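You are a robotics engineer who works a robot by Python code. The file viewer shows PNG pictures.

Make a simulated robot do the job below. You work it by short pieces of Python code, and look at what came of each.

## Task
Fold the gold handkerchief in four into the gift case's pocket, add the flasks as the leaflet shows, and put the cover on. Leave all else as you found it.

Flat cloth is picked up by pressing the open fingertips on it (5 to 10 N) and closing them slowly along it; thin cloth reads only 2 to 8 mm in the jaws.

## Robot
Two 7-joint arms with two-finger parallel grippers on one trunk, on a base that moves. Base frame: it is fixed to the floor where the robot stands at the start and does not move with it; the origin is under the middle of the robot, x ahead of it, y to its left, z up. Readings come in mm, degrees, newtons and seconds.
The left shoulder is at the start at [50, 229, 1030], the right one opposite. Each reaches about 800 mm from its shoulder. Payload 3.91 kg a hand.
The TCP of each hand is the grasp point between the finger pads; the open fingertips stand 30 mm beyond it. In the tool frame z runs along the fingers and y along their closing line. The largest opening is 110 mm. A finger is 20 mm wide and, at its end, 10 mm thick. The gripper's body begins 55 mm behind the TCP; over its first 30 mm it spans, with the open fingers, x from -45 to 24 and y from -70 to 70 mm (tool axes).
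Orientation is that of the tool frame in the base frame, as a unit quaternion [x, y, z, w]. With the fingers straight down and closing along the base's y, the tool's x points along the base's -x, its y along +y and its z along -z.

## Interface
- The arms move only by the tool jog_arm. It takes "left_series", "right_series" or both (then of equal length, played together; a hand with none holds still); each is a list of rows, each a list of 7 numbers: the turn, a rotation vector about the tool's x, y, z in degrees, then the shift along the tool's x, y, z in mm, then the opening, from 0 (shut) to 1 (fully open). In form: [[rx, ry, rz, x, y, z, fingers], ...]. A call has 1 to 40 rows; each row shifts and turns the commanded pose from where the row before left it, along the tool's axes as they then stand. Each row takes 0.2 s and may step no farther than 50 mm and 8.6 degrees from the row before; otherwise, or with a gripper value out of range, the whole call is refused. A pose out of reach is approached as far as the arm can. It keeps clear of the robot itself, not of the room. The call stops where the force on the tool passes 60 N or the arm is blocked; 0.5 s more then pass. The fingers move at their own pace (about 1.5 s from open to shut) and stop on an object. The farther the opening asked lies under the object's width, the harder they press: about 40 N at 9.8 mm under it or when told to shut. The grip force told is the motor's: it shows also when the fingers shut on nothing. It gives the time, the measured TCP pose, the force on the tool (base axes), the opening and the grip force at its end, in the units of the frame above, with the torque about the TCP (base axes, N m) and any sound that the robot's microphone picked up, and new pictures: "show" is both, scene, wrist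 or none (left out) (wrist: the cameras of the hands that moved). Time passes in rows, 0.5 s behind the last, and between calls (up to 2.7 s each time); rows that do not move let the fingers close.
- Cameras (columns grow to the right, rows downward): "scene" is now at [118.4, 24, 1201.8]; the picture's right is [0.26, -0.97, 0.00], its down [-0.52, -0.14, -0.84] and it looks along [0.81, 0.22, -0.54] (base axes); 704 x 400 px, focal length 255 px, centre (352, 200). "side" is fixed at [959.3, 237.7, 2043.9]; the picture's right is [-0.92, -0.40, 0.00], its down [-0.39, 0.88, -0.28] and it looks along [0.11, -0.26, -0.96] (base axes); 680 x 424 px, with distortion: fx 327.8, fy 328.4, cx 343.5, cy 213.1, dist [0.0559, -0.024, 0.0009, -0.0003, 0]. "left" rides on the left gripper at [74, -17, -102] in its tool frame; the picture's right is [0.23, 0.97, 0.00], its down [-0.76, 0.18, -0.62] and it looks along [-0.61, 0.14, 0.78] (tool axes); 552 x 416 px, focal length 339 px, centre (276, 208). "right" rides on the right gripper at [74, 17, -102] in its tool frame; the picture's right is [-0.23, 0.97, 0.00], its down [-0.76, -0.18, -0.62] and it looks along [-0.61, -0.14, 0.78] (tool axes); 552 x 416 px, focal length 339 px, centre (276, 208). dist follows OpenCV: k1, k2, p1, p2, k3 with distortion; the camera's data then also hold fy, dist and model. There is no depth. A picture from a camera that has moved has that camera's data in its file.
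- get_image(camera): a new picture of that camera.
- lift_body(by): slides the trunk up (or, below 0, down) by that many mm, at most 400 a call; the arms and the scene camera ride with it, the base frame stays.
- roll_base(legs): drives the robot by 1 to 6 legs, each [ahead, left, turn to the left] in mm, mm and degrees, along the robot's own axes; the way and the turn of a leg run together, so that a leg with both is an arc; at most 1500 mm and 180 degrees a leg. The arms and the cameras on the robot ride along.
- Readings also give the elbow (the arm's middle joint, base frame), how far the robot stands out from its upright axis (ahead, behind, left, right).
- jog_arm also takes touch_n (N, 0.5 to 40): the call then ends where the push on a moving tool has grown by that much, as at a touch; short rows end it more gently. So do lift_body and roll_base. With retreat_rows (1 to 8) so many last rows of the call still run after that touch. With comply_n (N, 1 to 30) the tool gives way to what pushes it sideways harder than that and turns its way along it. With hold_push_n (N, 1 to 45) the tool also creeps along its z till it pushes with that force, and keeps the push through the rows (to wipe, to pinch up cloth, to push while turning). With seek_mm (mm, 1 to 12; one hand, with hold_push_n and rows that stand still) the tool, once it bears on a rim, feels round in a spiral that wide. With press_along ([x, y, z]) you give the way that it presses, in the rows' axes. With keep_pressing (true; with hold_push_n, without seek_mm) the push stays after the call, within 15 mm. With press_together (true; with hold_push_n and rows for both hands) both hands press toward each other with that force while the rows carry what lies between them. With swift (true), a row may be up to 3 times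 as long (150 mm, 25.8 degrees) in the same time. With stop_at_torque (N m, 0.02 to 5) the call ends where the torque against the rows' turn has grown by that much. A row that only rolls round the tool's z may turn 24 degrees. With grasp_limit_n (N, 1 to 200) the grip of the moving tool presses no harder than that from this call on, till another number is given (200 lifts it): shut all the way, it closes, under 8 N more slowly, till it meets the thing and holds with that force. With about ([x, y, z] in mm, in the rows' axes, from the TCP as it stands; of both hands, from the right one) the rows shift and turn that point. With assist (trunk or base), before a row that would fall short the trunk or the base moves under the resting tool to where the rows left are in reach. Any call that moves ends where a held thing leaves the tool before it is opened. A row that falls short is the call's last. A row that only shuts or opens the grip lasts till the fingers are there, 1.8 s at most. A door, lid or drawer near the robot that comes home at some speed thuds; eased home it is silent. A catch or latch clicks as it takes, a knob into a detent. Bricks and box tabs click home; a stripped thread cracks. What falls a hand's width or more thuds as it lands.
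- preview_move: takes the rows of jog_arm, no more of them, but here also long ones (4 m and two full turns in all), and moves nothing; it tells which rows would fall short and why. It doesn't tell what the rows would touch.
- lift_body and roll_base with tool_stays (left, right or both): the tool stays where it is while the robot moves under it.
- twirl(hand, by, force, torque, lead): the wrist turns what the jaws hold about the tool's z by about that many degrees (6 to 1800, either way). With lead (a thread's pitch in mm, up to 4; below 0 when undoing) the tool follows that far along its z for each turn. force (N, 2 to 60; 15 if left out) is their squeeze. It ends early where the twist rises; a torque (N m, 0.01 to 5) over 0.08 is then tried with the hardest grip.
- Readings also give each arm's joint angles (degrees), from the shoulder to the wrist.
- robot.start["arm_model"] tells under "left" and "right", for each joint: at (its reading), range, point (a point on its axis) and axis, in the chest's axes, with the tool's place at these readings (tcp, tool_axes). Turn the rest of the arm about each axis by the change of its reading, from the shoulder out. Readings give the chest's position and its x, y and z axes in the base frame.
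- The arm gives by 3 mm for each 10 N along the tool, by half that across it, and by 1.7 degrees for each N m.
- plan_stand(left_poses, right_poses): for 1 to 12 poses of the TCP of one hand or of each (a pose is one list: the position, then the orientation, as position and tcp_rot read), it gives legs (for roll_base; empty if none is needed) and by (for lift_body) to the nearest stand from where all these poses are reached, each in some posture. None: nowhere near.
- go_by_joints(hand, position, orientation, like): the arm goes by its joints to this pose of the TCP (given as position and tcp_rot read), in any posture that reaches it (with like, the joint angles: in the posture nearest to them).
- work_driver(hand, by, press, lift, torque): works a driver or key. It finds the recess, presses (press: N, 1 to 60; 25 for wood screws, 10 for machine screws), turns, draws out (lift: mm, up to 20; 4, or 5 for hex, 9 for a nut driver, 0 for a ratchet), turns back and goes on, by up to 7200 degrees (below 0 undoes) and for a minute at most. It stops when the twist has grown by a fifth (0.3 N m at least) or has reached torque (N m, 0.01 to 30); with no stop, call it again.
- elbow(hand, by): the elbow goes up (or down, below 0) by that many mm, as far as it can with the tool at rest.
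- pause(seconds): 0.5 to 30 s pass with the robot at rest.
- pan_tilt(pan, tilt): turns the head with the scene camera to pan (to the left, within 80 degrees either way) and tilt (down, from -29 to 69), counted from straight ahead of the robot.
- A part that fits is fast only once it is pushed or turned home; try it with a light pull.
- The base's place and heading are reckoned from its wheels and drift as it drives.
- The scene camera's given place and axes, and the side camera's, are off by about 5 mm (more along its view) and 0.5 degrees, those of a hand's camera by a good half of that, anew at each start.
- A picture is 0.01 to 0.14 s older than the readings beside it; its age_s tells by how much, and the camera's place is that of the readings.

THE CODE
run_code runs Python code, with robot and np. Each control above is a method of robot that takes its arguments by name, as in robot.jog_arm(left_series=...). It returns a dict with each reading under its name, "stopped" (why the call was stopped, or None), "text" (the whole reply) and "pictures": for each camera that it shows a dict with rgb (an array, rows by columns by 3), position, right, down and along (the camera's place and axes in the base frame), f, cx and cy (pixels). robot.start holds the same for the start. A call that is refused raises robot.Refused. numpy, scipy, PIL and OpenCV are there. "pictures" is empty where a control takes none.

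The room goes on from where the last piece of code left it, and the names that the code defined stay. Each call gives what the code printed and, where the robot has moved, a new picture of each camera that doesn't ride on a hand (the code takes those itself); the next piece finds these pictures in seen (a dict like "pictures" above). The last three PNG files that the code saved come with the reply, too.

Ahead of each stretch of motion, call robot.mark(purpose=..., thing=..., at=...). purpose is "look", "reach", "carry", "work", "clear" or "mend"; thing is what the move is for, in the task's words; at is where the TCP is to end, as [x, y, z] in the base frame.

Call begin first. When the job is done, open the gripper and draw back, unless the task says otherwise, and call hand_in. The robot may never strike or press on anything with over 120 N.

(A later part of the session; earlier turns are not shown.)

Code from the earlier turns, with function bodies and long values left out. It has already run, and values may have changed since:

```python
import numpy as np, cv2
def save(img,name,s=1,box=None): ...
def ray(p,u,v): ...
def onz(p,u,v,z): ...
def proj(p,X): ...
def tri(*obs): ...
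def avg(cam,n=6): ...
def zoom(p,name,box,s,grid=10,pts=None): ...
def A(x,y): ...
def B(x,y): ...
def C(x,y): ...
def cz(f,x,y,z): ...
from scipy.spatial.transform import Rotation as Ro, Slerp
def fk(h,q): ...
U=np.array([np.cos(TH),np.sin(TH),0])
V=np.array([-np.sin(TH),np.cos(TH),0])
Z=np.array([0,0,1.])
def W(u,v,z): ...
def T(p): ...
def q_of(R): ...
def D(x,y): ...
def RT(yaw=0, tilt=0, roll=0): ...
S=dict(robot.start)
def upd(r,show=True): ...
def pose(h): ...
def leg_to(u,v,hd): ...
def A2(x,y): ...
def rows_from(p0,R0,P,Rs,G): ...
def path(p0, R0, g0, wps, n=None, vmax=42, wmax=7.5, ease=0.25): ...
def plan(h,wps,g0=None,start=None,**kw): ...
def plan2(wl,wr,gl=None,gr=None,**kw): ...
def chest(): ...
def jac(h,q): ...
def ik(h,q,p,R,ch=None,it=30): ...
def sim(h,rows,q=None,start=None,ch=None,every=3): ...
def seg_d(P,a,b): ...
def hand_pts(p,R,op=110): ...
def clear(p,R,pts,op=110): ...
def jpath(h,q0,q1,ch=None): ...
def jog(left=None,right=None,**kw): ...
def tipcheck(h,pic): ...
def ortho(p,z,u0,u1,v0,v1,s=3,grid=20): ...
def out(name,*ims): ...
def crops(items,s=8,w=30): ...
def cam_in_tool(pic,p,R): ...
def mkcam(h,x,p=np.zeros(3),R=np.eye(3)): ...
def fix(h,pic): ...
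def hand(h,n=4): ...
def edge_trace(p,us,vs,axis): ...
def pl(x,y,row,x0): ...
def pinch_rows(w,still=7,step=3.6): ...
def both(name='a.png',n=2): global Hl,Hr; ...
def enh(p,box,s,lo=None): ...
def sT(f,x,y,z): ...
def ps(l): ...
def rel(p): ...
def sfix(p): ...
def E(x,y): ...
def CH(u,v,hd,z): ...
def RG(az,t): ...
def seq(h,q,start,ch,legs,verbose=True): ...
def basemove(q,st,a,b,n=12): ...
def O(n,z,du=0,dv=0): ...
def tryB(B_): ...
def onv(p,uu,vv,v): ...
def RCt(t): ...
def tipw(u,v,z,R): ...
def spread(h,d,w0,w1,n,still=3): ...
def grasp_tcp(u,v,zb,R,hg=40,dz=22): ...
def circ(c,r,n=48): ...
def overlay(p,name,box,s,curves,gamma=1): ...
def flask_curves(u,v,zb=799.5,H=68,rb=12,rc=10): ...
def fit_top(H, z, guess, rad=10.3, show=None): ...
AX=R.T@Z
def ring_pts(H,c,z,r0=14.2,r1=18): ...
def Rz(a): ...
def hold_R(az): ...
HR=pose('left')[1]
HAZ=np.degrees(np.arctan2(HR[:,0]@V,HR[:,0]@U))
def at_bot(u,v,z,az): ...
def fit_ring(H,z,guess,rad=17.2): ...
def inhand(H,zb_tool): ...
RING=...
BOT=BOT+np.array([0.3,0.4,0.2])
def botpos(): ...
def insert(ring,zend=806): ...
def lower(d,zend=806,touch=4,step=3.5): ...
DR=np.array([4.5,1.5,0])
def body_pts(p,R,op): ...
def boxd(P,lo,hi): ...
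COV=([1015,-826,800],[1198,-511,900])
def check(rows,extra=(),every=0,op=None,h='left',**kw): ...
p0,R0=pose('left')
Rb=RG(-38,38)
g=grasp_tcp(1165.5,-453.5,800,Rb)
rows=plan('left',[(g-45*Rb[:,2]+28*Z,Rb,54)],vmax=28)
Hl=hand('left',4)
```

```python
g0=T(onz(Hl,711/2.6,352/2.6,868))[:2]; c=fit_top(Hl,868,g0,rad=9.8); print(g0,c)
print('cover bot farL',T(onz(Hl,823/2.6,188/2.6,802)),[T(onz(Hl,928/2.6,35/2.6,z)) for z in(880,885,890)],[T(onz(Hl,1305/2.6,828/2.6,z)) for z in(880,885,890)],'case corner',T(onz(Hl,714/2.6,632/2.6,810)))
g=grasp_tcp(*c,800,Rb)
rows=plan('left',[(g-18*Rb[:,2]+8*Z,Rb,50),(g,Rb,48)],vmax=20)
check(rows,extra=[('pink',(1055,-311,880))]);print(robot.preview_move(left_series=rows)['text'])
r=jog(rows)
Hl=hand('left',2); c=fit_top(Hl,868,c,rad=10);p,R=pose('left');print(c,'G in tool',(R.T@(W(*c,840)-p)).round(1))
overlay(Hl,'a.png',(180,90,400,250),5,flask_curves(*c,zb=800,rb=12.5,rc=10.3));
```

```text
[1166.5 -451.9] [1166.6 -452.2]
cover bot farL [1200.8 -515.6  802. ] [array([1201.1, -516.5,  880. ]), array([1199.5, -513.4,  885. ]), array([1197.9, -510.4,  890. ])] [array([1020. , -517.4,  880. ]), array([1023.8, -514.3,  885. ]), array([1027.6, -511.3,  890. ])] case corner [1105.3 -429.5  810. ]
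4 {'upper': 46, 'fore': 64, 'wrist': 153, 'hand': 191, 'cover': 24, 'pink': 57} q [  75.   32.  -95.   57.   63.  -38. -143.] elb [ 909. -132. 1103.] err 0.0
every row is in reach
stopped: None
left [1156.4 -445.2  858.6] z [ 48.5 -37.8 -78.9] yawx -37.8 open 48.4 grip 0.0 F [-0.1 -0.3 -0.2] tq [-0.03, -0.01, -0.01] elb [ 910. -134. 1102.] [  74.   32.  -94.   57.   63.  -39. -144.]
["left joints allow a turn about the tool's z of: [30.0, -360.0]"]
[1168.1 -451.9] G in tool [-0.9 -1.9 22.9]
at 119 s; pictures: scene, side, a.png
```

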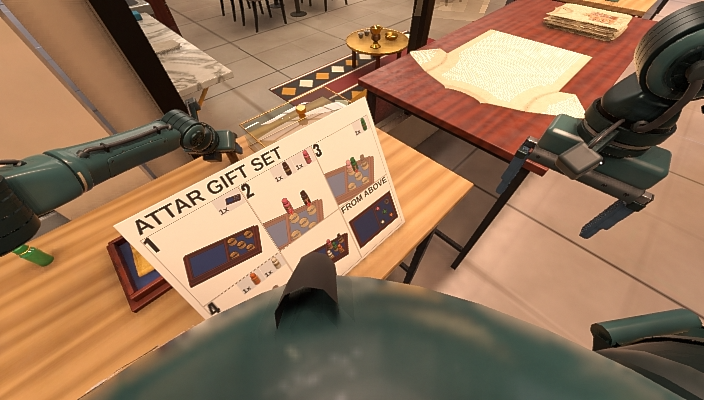

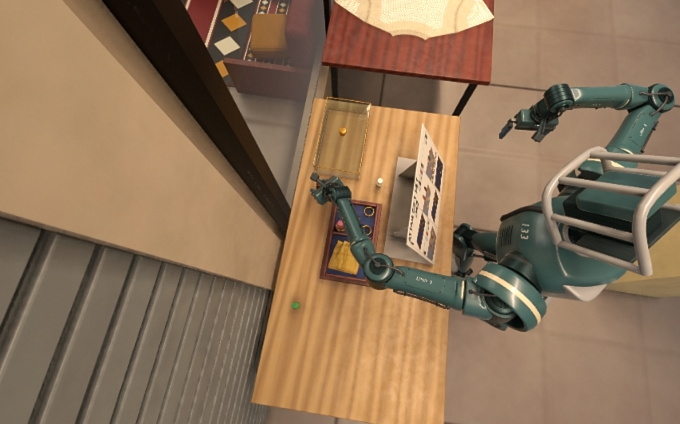

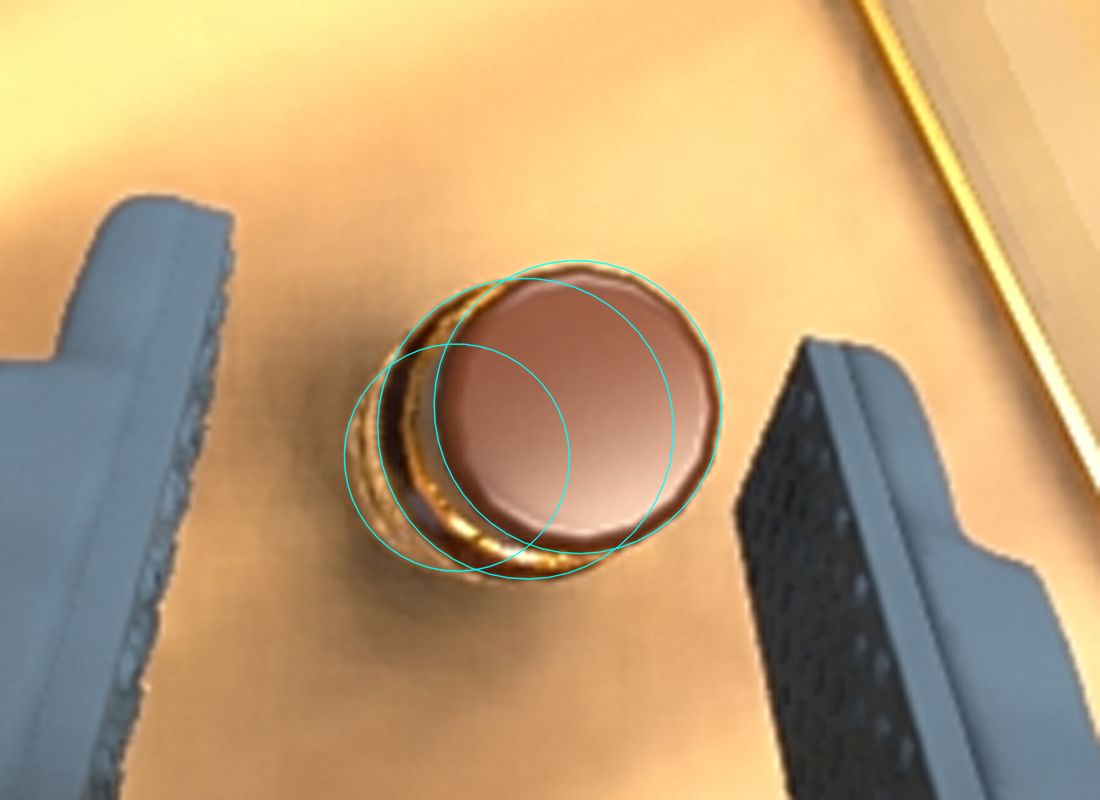

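```python
def grip(c,zb=800,dy=0,w0=44):
    global BOT,AX,HR,HAZ,Hl
    r=jog([[0,0,0,0,dy,0,0.33],[0]*6+[0.27],[0]*7,[0]*7],grasp_limit_n=20)
    Hl=hand('left',3); c=fit_top(Hl,868,c,rad=10.1);p,R=pose('left')
    BOT=R.T@(W(*c,zb)-p); AX=R.T@Z; HR=R; HAZ=np.degrees(np.arctan2(HR[:,0]@V,HR[:,0]@U)); print(c,'bottom in tool',BOT.round(1),AX.round(3))
grip(c,dy=-1.3)
def body_pts(p,R,op):
    L=[(x,y,z) for x in(-26,0,26) for y in np.linspace(-72,72,13) for z in(-55,-70,-85,-120)]+[(-45,y,z) for y in(-22,0,22) for z in(-55,-75,-95)]
    L+=[(x,(op/2+t*k)*s,z) for x in (-10,10) for s in(-1,1) for k in(0,1) for t,z in((10,30),(10,18),(17,5),(19,-8),(22,-20),(24,-32),(24,-44))]+[(x,y,z) for x in(60,100) for y in(-40,5) for z in(-85,-135)]
    X=p+np.array(L)@R.T; return np.c_[X@U,X@V,X[:,2]]
def cyl(P,u,v,zt): return np.hypot(np.maximum(0,np.hypot(P[:,0]-u,P[:,1]-v)-12.5),np.maximum(0,P[:,2]-zt)).min()
def check(rows,extra=(),every=0,op=None,h='left',**kw):
    o=sim(h,rows,every=every,**kw); cl=[clear(a[0],a[1],a[3],40) for a in o]
    res={k:min(c[k] for c in cl) for k in cl[0]}
    Ps=[body_pts(a[0],a[1],op or max(25,rw[6]*110)) for a,rw in zip(o,rows)]
    if COV: res['cover']=int(min(boxd(P,*COV) for P in Ps))
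    for n,(u,v,zt) in extra: res[n]=int(min(cyl(P,u,v,zt) for P in Ps))
    print(len(rows),res,'q',o[-1][2].round(),'elb',T(o[-1][3][3]).round(),'err',round(max(a[4] for a in o),1))
    return o
IN=[('pink',(1055,-311,880))]
for az in(-40,-30,-22,-15):
    rows=plan('left',[at_bot(1163,-449,835,HAZ),at_bot(1110,-418,862,(az+HAZ)/2),at_bot(*RING['FR'],848,az),at_bot(*RING['FR'],812,az)],g0=0,vmax=25)
    print(az,end=' ');check(rows,IN,op=38)
```

```text
stopped: None
left [1157.7 -442.3  857.8] z [ 48.3 -37.8 -79. ] yawx -38.0 open 24.3 grip 17.2 F [ 0.2 -0.   0.6] tq [0.0, -0.02, -0.03] elb [ 907. -129. 1101.] [  74.   32.  -94.   57.   63.  -39. -144.]
["left joints allow a turn about the tool's z of: [30.0, -360.0]"]
[1169.  -447.8] bottom in tool [-25.7  -2.7  53.2] [ 0.613  0.    -0.79 ]
-40 12 {'upper': 49, 'fore': 53, 'wrist': 63, 'hand': 111, 'cover': 28, 'pink': 11} q [  74.   52.  -97.   98.   42.  -48. -119.] elb [ 904.  -27. 1118.] err 0.0
-30 12 {'upper': 49, 'fore': 44, 'wrist': 51, 'hand': 110, 'cover': 28, 'pink': 15} q [  74.   49.  -97.   98.   38.  -56. -106.] elb [ 907.  -42. 1115.] err 0.0
-22 12 {'upper': 49, 'fore': 39, 'wrist': 44, 'hand': 112, 'cover': 28, 'pink': 19} q [ 74.  46. -98.  97.  37. -62. -98.] elb [ 909.  -57. 1113.] err 0.0
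-15 12 {'upper': 49, 'fore': 35, 'wrist': 39, 'hand': 115, 'cover': 28, 'pink': 24} q [ 75.  43. -98.  96.  37. -67. -91.] elb [ 911.  -71. 1112.] err 0.0
at 121 s; pictures: scene, side
```

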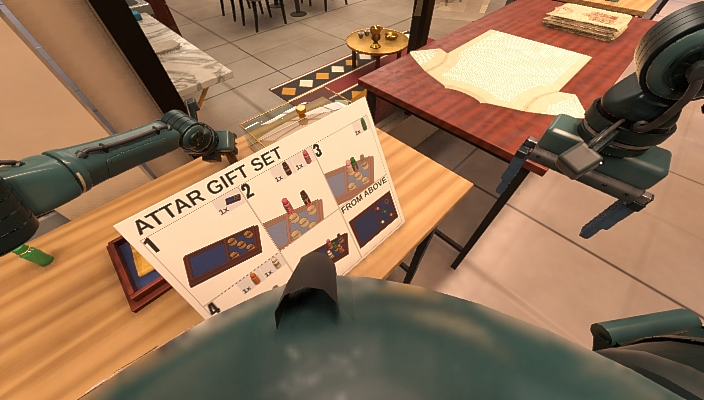

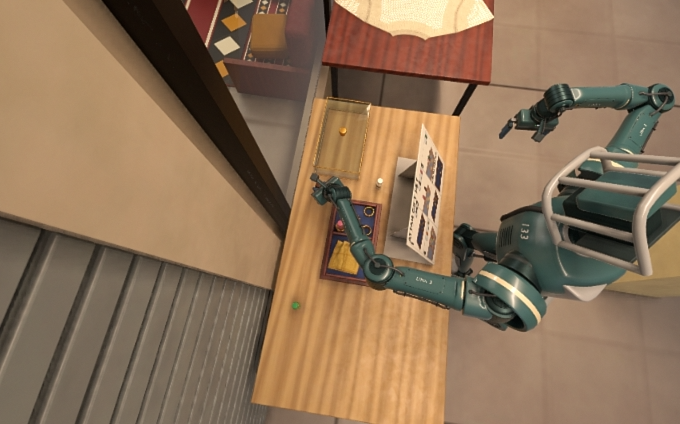

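```python
def fit_top(H,z,guess,rad=10.2,win=6):
    s=5;u0,v0=guess; im=ortho(H,z,u0-25,u0+25,v0-25,v0+25,s,grid=0).astype(np.float32)
    im=cv2.GaussianBlur(im,(0,0),1.5); gx=cv2.Sobel(im,cv2.CV_32F,1,0);gy=cv2.Sobel(im,cv2.CV_32F,0,1)
    best=None; a=np.linspace(0,2*np.pi,72,endpoint=False); ca,sa=np.cos(a),np.sin(a)
    for y in range(125-win*s,125+win*s):
        for x in range(125-win*s,125+win*s):
            xs=np.round(x+rad*s*ca).astype(int);ys=np.round(y+rad*s*sa).astype(int)
            v=np.sqrt(np.linalg.norm(gx[ys,xs]*ca[:,None]+gy[ys,xs]*sa[:,None],axis=1)).sum()
            if best is None or v>best[0]: best=(v,x,y)
    return np.array([u0+25-(best[2]+.5)/s,v0+25-(best[1]+.5)/s])
p,R=Hl['tool']; c0=T(p+R@(BOT*[1,0,1]+68*AX))[:2]; c=fit_top(Hl,868,c0); print(c0,c,(R.T@(W(*c,800)-p)).round(1))
out('a.png',overlay(Hl,None,(230,110,350,230),6,flask_curves(*c,zb=800,rb=12.5,rc=10.2)),overlay(Hl,None,(230,110,350,230),6,flask_curves(*c0,zb=800,rb=12.5,rc=10.2)))
```

```text
[1167.7 -448.1] [1168.4 -448.6] [-26.7  -0.1  55.6]
at 121 s; pictures: a.png
```

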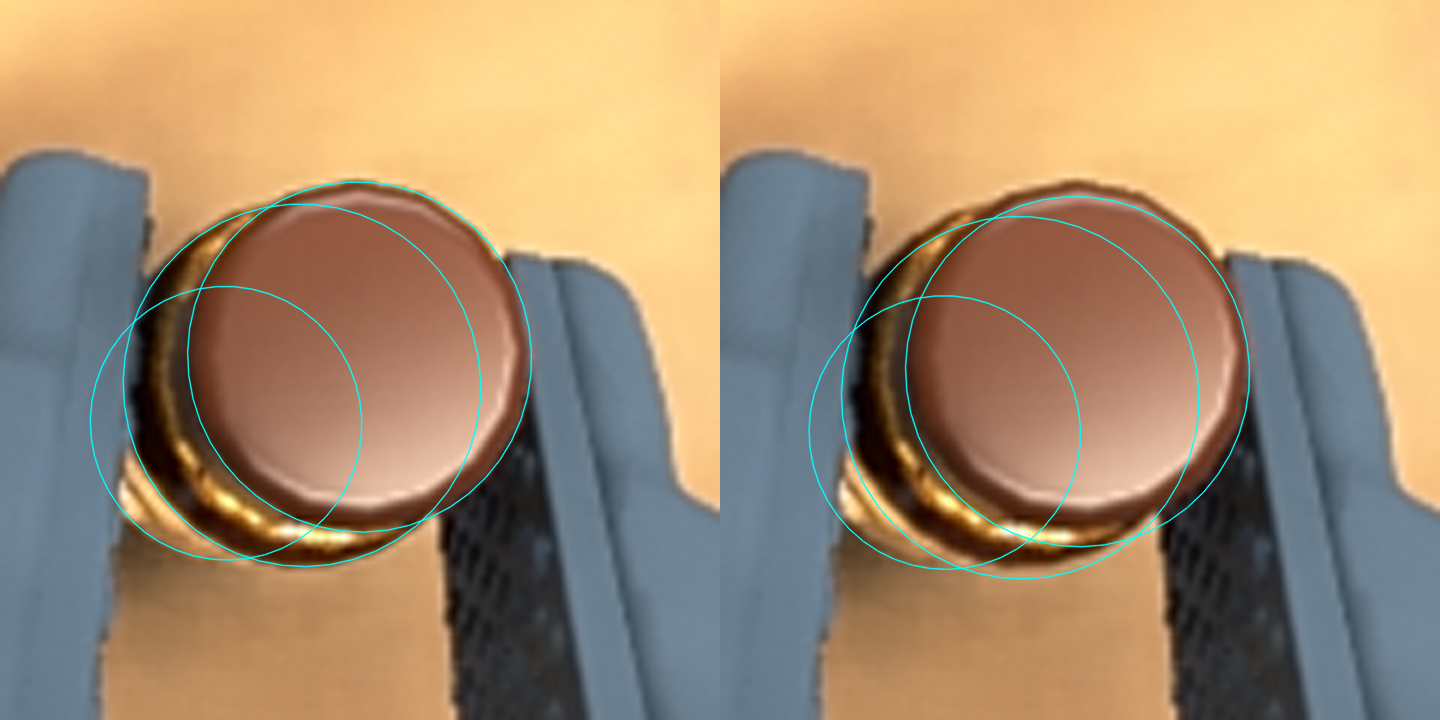

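```python
def sync(H,h='left'):
    S[h+'_position']=H['tool'][0].tolist(); S[h+'_tcp_rot']=Ro.from_matrix(H['tool'][1]).as_quat().tolist()
BOT=np.array([-26.7,-0.1,55.6])+AX*1.2
robot.mark(purpose='carry',thing='brown flask',at=at_bot(*RING['FR'],812,-26)[0].round().tolist())
rows=plan('left',[at_bot(1164,-447,832,HAZ),at_bot(1120,-436,858,-30),at_bot(1068,-424,852,-26)],g0=0,vmax=24)
check(rows,IN);print(robot.preview_move(left_series=rows)['text'])
r=jog(rows)
Hl=hand('left',3);sync(Hl);print('bottom',botpos())
c=fit_ring(Hl,831,RING['FR']);print(c)
overlay(Hl,'a.png',(100,40,400,300),4.5,[circ(W(*c,831),17.2)]);
```

```text
8 {'upper': 51, 'fore': 51, 'wrist': 59, 'hand': 119, 'cover': 34, 'pink': 59} q [  79.   43.  -96.   93.   44.  -62. -106.] elb [ 915.  -77. 1130.] err 0.0
every row is in reach
stopped: None
left [1055.7 -418.6  910.7] z [ 55.4 -27.  -78.8] yawx -25.8 open 24.3 grip 16.8 F [ 0.3  0.3 -0.3] tq [-0.03, 0.0, -0.01] elb [ 915.  -78. 1129.] [  79.   43.  -96.   93.   43.  -62. -105.]
["left joints allow a turn about the tool's z of: [90.0, -360.0]"]
bottom [1068.8 -422.7  851.8]
[1055.9 -386. ]
at 123 s; pictures: scene, side, a.png
```

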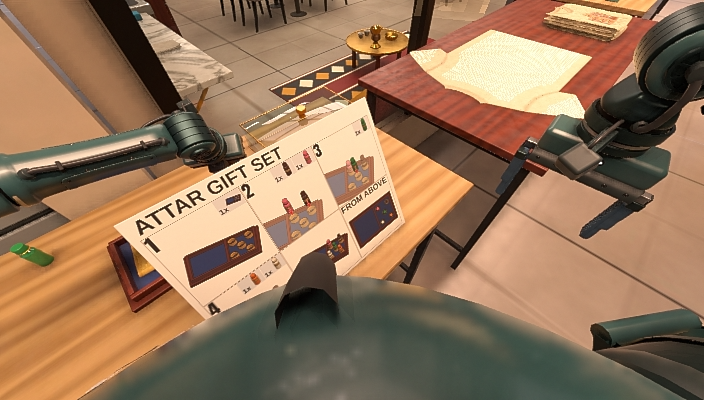

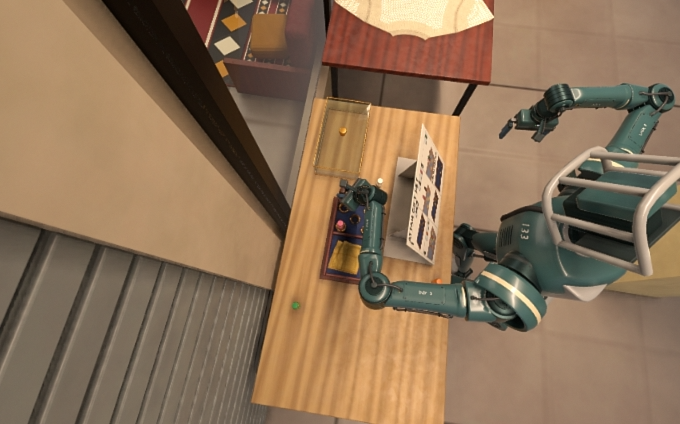

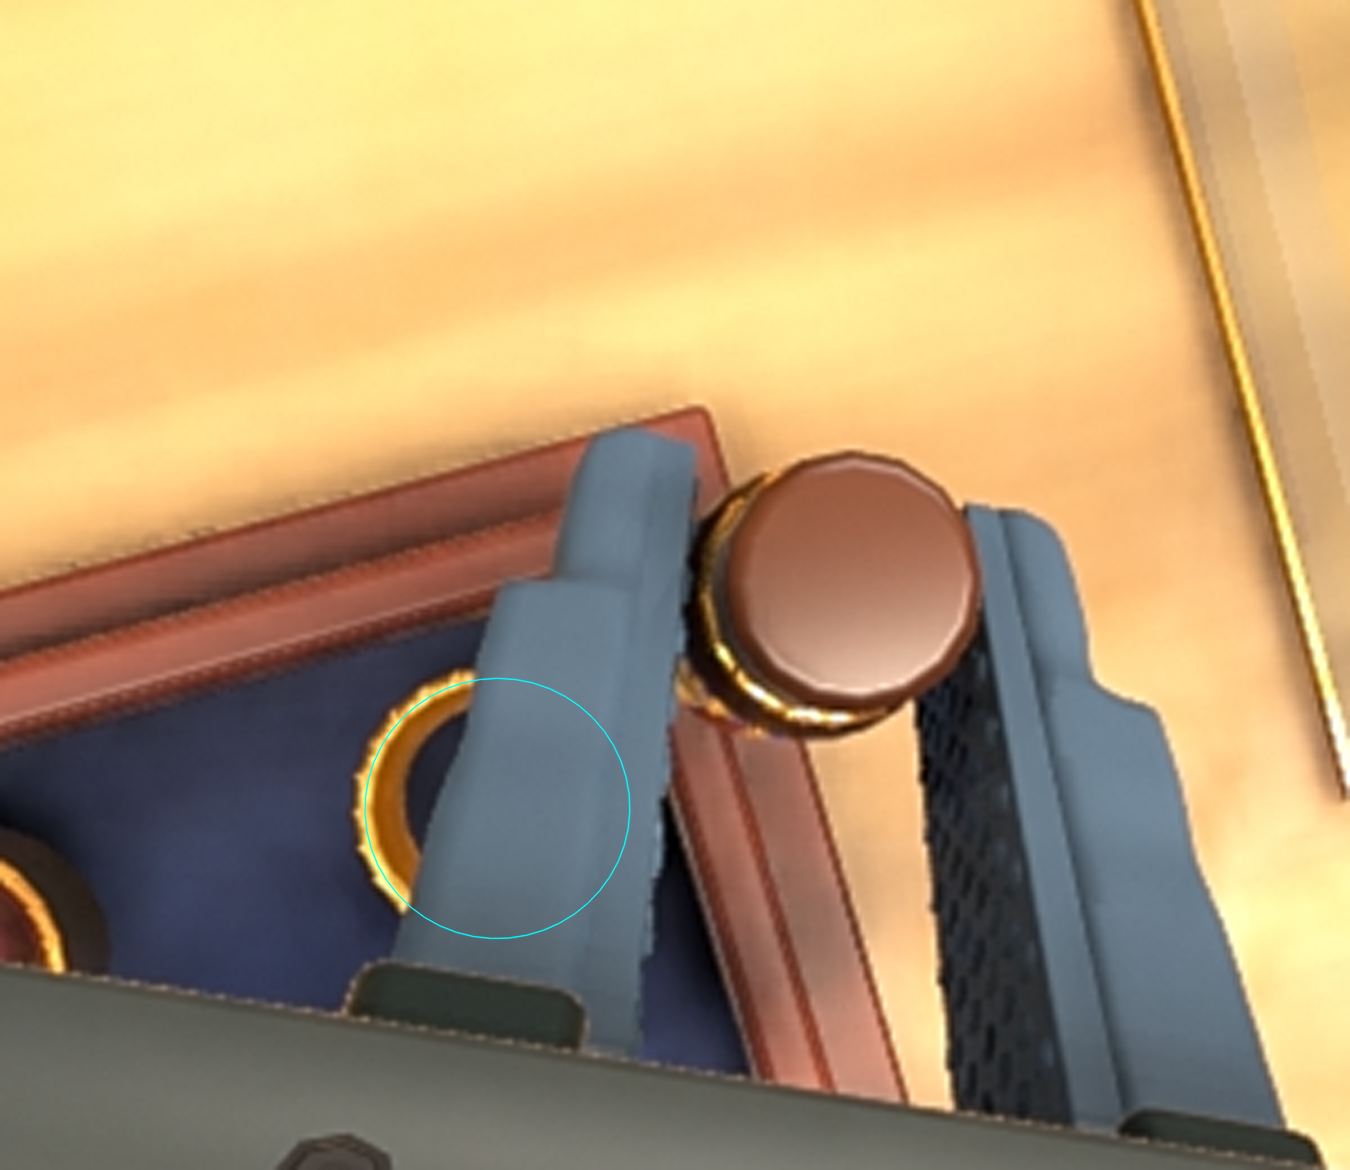

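```python
def put(c,via=None):
    b=botpos(); az=np.degrees(np.arctan2(pose('left')[1][:,0]@V,pose('left')[1][:,0]@U))
    rows=plan('left',([at_bot(*via,az)] if via else [])+[at_bot(c[0],c[1],838,az)],g0=0,vmax=14)
    r=jog(rows); print('bottom',botpos())
    R=pose('left')[1]; r=jog([[0,0,0,*(R.T@(-4*Z)).tolist(),0]]*8,touch_n=4.5); print('bottom',botpos())
put((1056.0,-386.2),via=(1057.5,-391,847))
Hl=hand('left',2)
overlay(Hl,'a.png',(220,100,360,240),6,[]);
```

```text
stopped: None
left [1040.2 -382.2  895.4] z [ 54.8 -26.5 -79.3] yawx -26.1 open 24.3 grip 17.6 F [1.  0.2 0.3] tq [0.0, 0.01, 0.01] elb [ 910.  -42. 1126.] [  77.   49.  -97.  101.   40.  -62. -103.]
["left joints allow a turn about the tool's z of: [90.0, -350.0]"]
bottom [1051.7 -387.5  836.2]
stopped: stopped in row 8 (left hand): the force on the tool changed by as much as was asked; the commanded pose now lies on the row's line, as far along as the tool got
left [1043.1 -381.2  871.5] z [ 55.  -26.5 -79.2] yawx -26.0 open 24.3 grip 17.3 F [-0.5  0.3  0.8] tq [-0.05, 0.03, 0.0] elb [ 909.  -48. 1116.] [  74.   48.  -97.   98.   37.  -59. -102.]
["left joints allow a turn about the tool's z of: [100.0, -350.0]", "stopped in row 8 (left hand): the force on the tool changed by as much as was asked; the commanded pose now lies on the row's line, as far along as the tool got"]
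bottom [1054.7 -386.6  812.4]
at 126 s; pictures: scene, side, a.png
```

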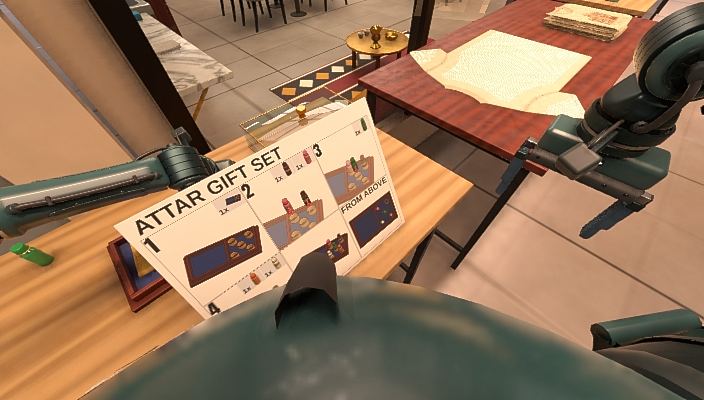

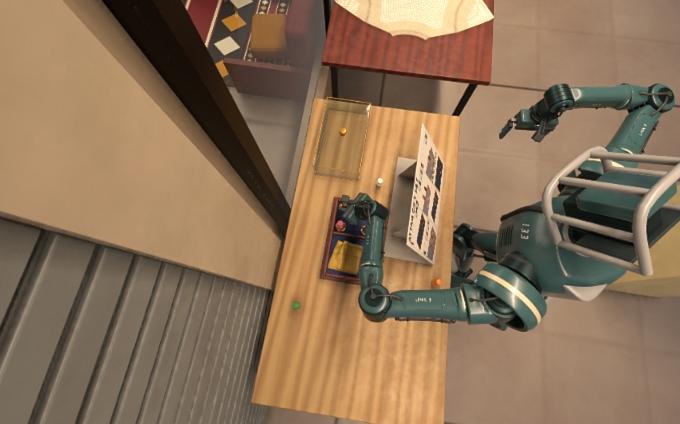

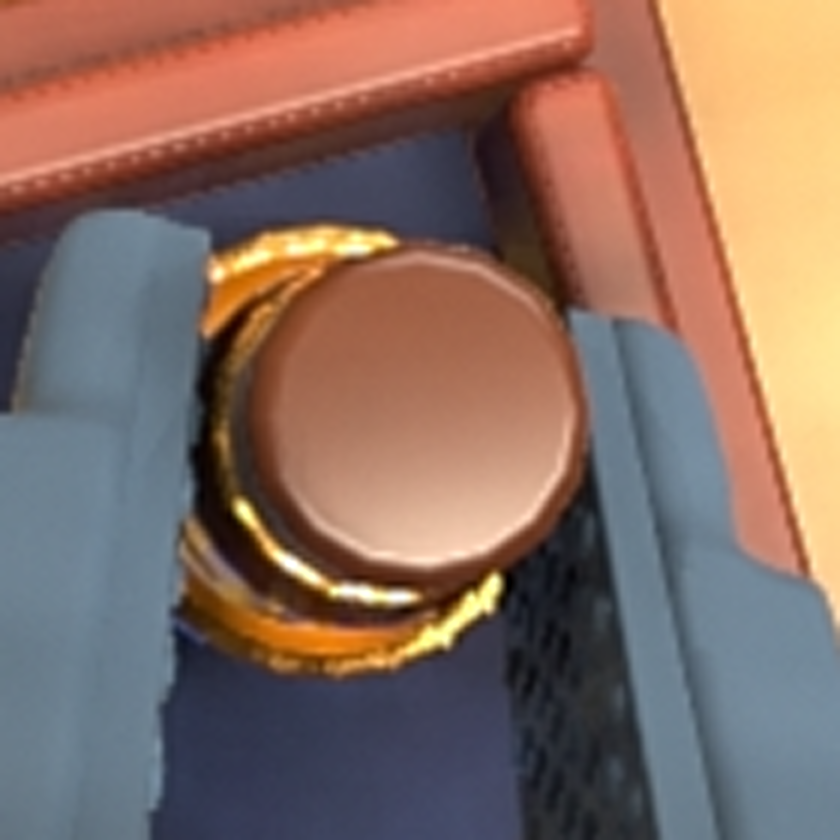

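```python
IN=[('pink',(1055,-311,880)),('brown',(1056,-387,880))]
p0,R0=pose('left')
robot.mark(purpose='clear',thing='brown flask',at=(p0+60*Z).round().tolist())
r=jog([[0]*6+[0.29],[0]*6+[0.35]]+plan('left',[(p0+30*Z+2*U,R0,39),(p0+66*Z+10*U,R0,42)],g0=38.5,vmax=25,ease=0.1))
Rg=RG(8,12); g=grasp_tcp(1161.5,0.5,800,Rg,dz=19)
robot.mark(purpose='reach',thing='green flask',at=g.round().tolist())
rows=plan('left',[(W(1085,-230,960),RG(-12,26),50),(g-40*Rg[:,2]+28*Z,Rg,56)],vmax=40)
check(rows,IN);print(robot.preview_move(left_series=rows)['text'])
r=jog(rows)
Hl=hand('left',3);sync(Hl)
c=fit_top(Hl,868,(1161.5,0.5));print(c)
overlay(Hl,'a.png',(100,0,460,260),4,flask_curves(*c,zb=800,rb=12.5,rc=10.2));
```

```text
stopped: None
left [1054.  -382.7  938.1] z [ 54.9 -26.9 -79.2] yawx -26.2 open 41.4 grip 0.0 F [ 0.1 -0.8  0.6] tq [-0.01, -0.05, -0.03] elb [ 909.  -38. 1141.] [  81.   50.  -94.  101.   46.  -64. -108.]
["left joints allow a turn about the tool's z of: [90.0, -360.0]"]
11 {'upper': 132, 'fore': 61, 'wrist': 64, 'hand': 104, 'cover': 107, 'pink': 39, 'brown': 31} q [  82.   81.  -93.   73.   85.  -69. -144.] elb [ 838.  107. 1167.] err 0.0
every row is in reach
stopped: None
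left [ 1.1461e+03 -7.0000e-01  9.2020e+02] z [ 20.5   2.9 -97.8] yawx 8.3 open 55.6 grip 0.1 F [ 0.4 -0.7  1. ] tq [0.0, 0.0, -0.02] elb [ 835.  109. 1166.] [  80.   81.  -92.   73.   85.  -68. -143.]
["left joints allow a turn about the tool's z of: [30.0, -310.0]"]
[1158.    2.]
at 131 s; pictures: scene, side, a.png
```

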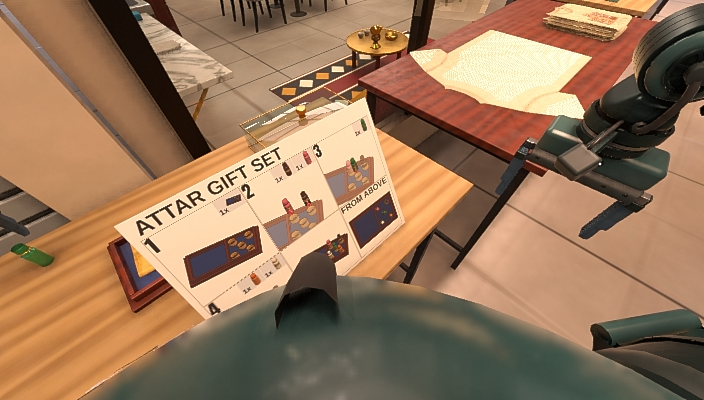

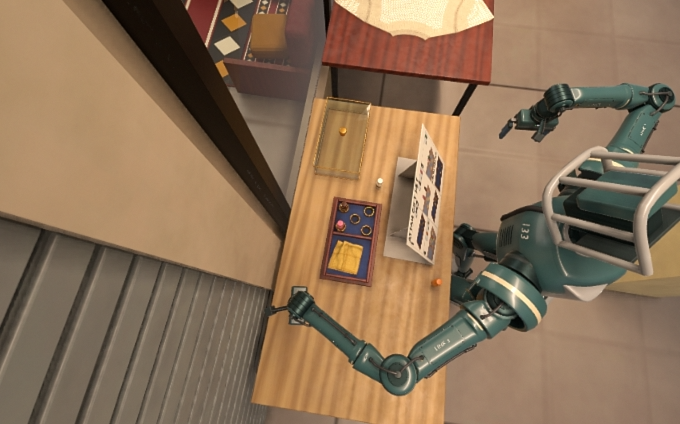

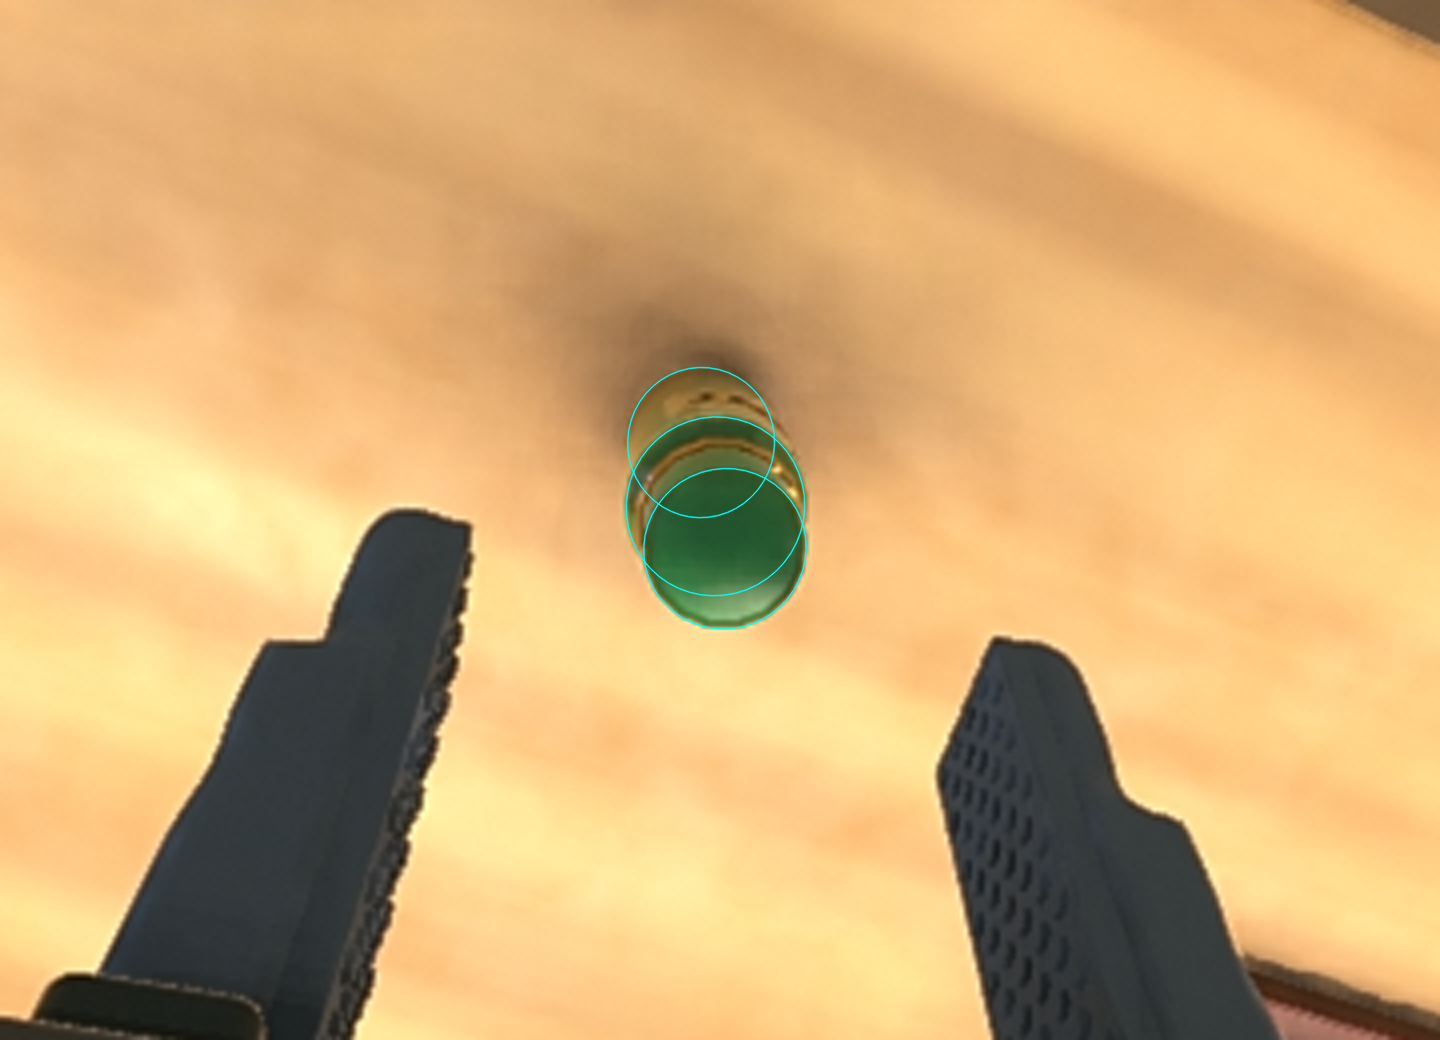

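```python
def take(c,Rg,dz=19):
    global BOT,AX,HR,HAZ,Hl
    g=grasp_tcp(*c,800,Rg,dz=dz)
    r=jog(plan('left',[(g-14*Rg[:,2]+14*Z,Rg,50),(g,Rg,46)],vmax=20))
    Hl=hand('left',2);sync(Hl); c=fit_top(Hl,868,c);p,R=pose('left');G=R.T@(W(*c,840)-p);print(c,'G in tool',G.round(1))
    overlay(Hl,'a.png',(180,90,400,290),4,flask_curves(*c,zb=800,rb=12.5,rc=10.2))
    assert abs(G[1])<4 and abs(G[0])<4.5
    r=jog([[0,0,0,0,float(G[1])*0.8,0,0.33],[0]*6+[0.27],[0]*7,[0]*7],grasp_limit_n=20)
    assert 22<S['left_opening']<27
    Hl=hand('left',3);sync(Hl); c=fit_top(Hl,868,c);p,R=pose('left')
    BOT=R.T@(W(*c,800)-p); AX=R.T@Z; HR=R; HAZ=np.degrees(np.arctan2(HR[:,0]@V,HR[:,0]@U)); print(c,'bottom in tool',BOT.round(1),AX.round(3))
    overlay(Hl,'b.png',(220,90,360,270),5,flask_curves(*c,zb=800,rb=12.5,rc=10.2))
    return c
c=take(c,Rg)
robot.mark(purpose='carry',thing='green flask',at=at_bot(*RING['M'],812,-5)[0].round().tolist())
rows=plan('left',[at_bot(c[0]-3,c[1]-3,835,HAZ),at_bot(1050,-150,880,2),at_bot(1000,-306,858,-5)],g0=0,vmax=38)
check(rows,IN);print(robot.preview_move(left_series=rows)['text'])
r=jog(rows)
Hl=hand('left',3);sync(Hl);print('bottom',botpos())
c=fit_ring(Hl,831,RING['M']);print(c)
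overlay(Hl,'c.png',(180,0,500,280),4.2,[circ(W(*c,831),17.2)]);
```

```text
stopped: None
left [1153.2    1.9  856.6] z [ 19.9   2.7 -98. ] yawx 7.8 open 45.5 grip 0.1 F [ 0.6 -0.4  0.1] tq [-0.08, -0.01, -0.01] elb [ 851.   90. 1151.] [  72.   76.  -94.   66.   88.  -59. -146.]
["left joints allow a turn about the tool's z of: [20.0, -310.0]"]
[1159.7    2.1] G in tool [ 0.7  2.7 19.4]
stopped: None
left [1154.3   -1.3  857.2] z [ 20.1   2.9 -97.9] yawx 8.3 open 24.4 grip 18.8 F [-0.2 -0.  -0.1] tq [0.04, -0.03, 0.01] elb [ 848.   88. 1148.] [  72.   76.  -94.   66.   88.  -59. -145.]
["left joints allow a turn about the tool's z of: [20.0, -310.0]"]
[1158.6    1.8] bottom in tool [-8.8 -0.1 59.4] [ 0.206  0.    -0.979]
14 {'upper': 143, 'fore': 66, 'wrist': 69, 'hand': 89, 'cover': 153, 'pink': 32, 'brown': 61} q [  80.   55.  -91.  104.   71.  -80. -100.] elb [ 904.  -10. 1147.] err 0.0
every row is in reach
stopped: None
left [ 994.2 -308.   916.5] z [ 20.5  -1.6 -97.9] yawx -4.9 open 24.4 grip 18.6 F [ 0.  -0.2  0.1] tq [0.01, 0.0, 0.01] elb [ 905.  -12. 1153.] [ 82.  55. -94. 104.  71. -79. -99.]
["left joints allow a turn about the tool's z of: [70.0, -280.0]"]
bottom [ 999.1 -307.   857.6]
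[1005.2 -350.3]
at 137 s; pictures: scene, side, a.png, b.png, c.png
```

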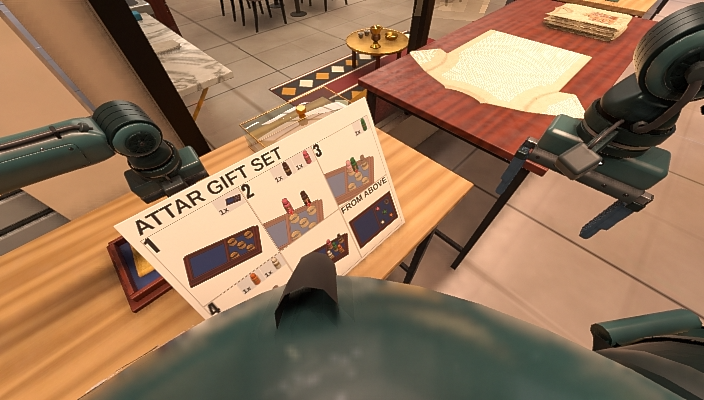

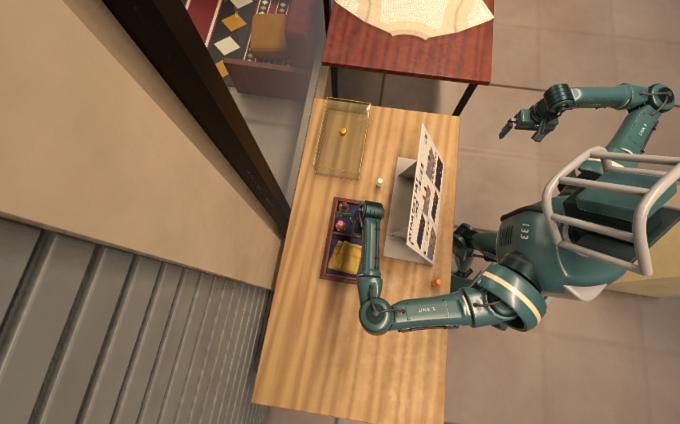

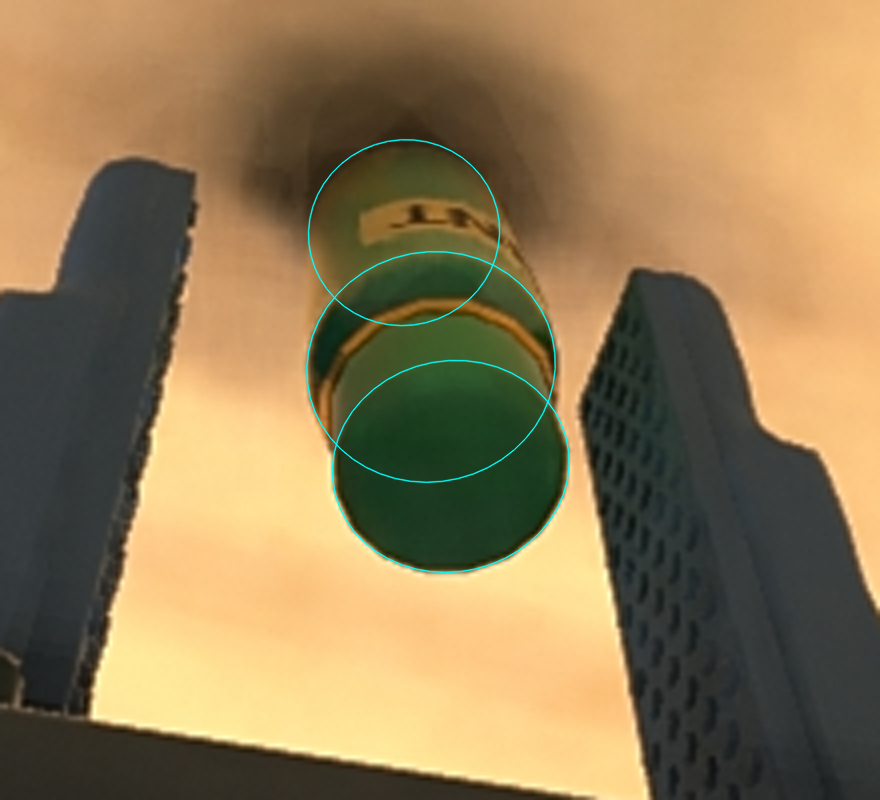

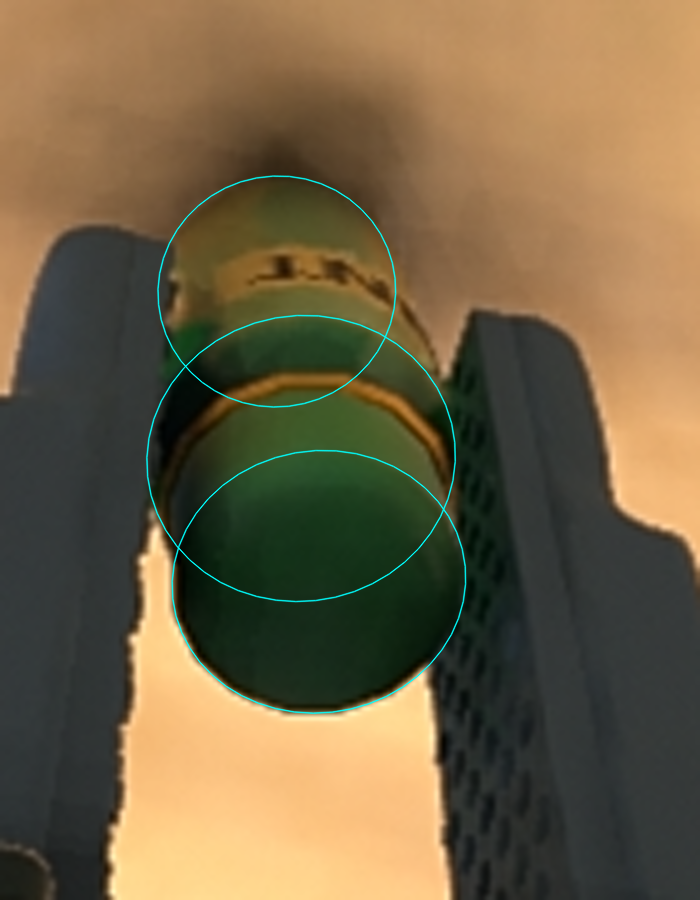

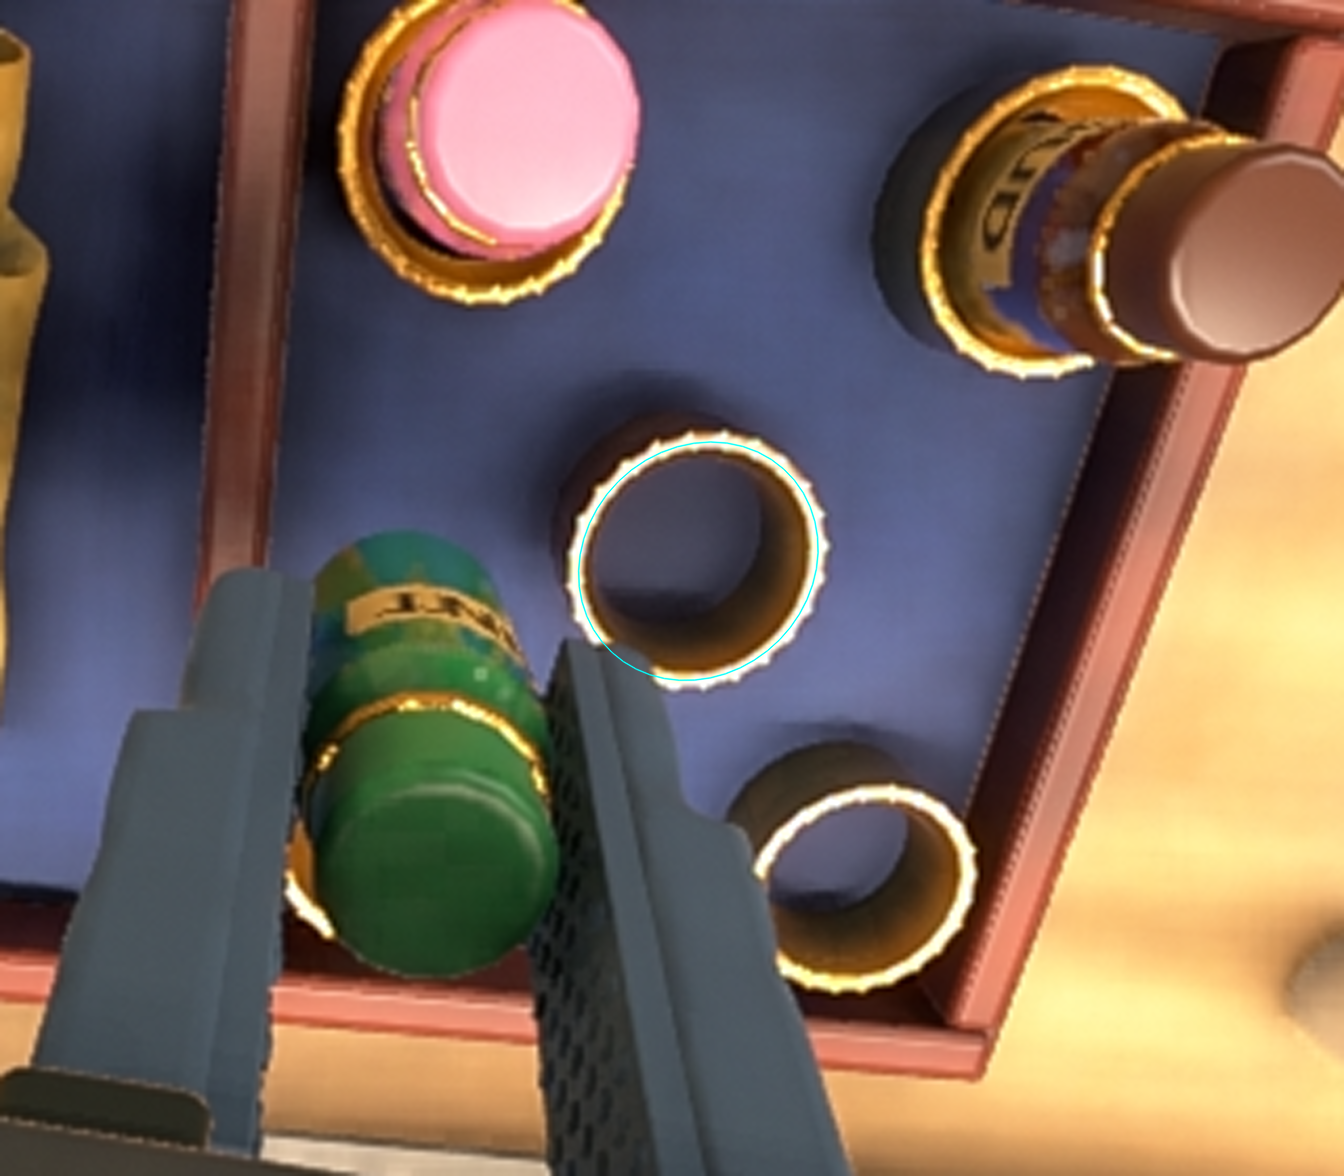

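```python
put(c,via=(1004.5,-344,849))
Hl=hand('left',2)
overlay(Hl,'a.png',(200,70,380,270),5,[]);
```

```text
stopped: None
left [1002.9 -351.7  897.9] z [ 20.7  -1.9 -97.8] yawx -5.0 open 24.4 grip 18.2 F [ 0.2 -0.8 -1. ] tq [0.04, 0.01, 0.0] elb [ 916.  -58. 1140.] [ 80.  47. -94.  95.  70. -78. -98.]
["left joints allow a turn about the tool's z of: [70.0, -280.0]"]
bottom [1006.6 -352.   838. ]
stopped: stopped in row 8 (left hand): the force on the tool changed by as much as was asked; the commanded pose now lies on the row's line, as far along as the tool got
left [1002.4 -351.9  870.4] z [ 20.9  -1.9 -97.8] yawx -5.0 open 24.4 grip 18.7 F [-0.2  0.7  1.2] tq [0.03, 0.03, 0.0] elb [ 914.  -63. 1127.] [ 78.  46. -95.  93.  68. -75. -98.]
["left joints allow a turn about the tool's z of: [70.0, -340.0]", "stopped in row 8 (left hand): the force on the tool changed by as much as was asked; the commanded pose now lies on the row's line, as far along as the tool got"]
bottom [1006.2 -352.2  810.5]
at 140 s; pictures: scene, side, a.png
```

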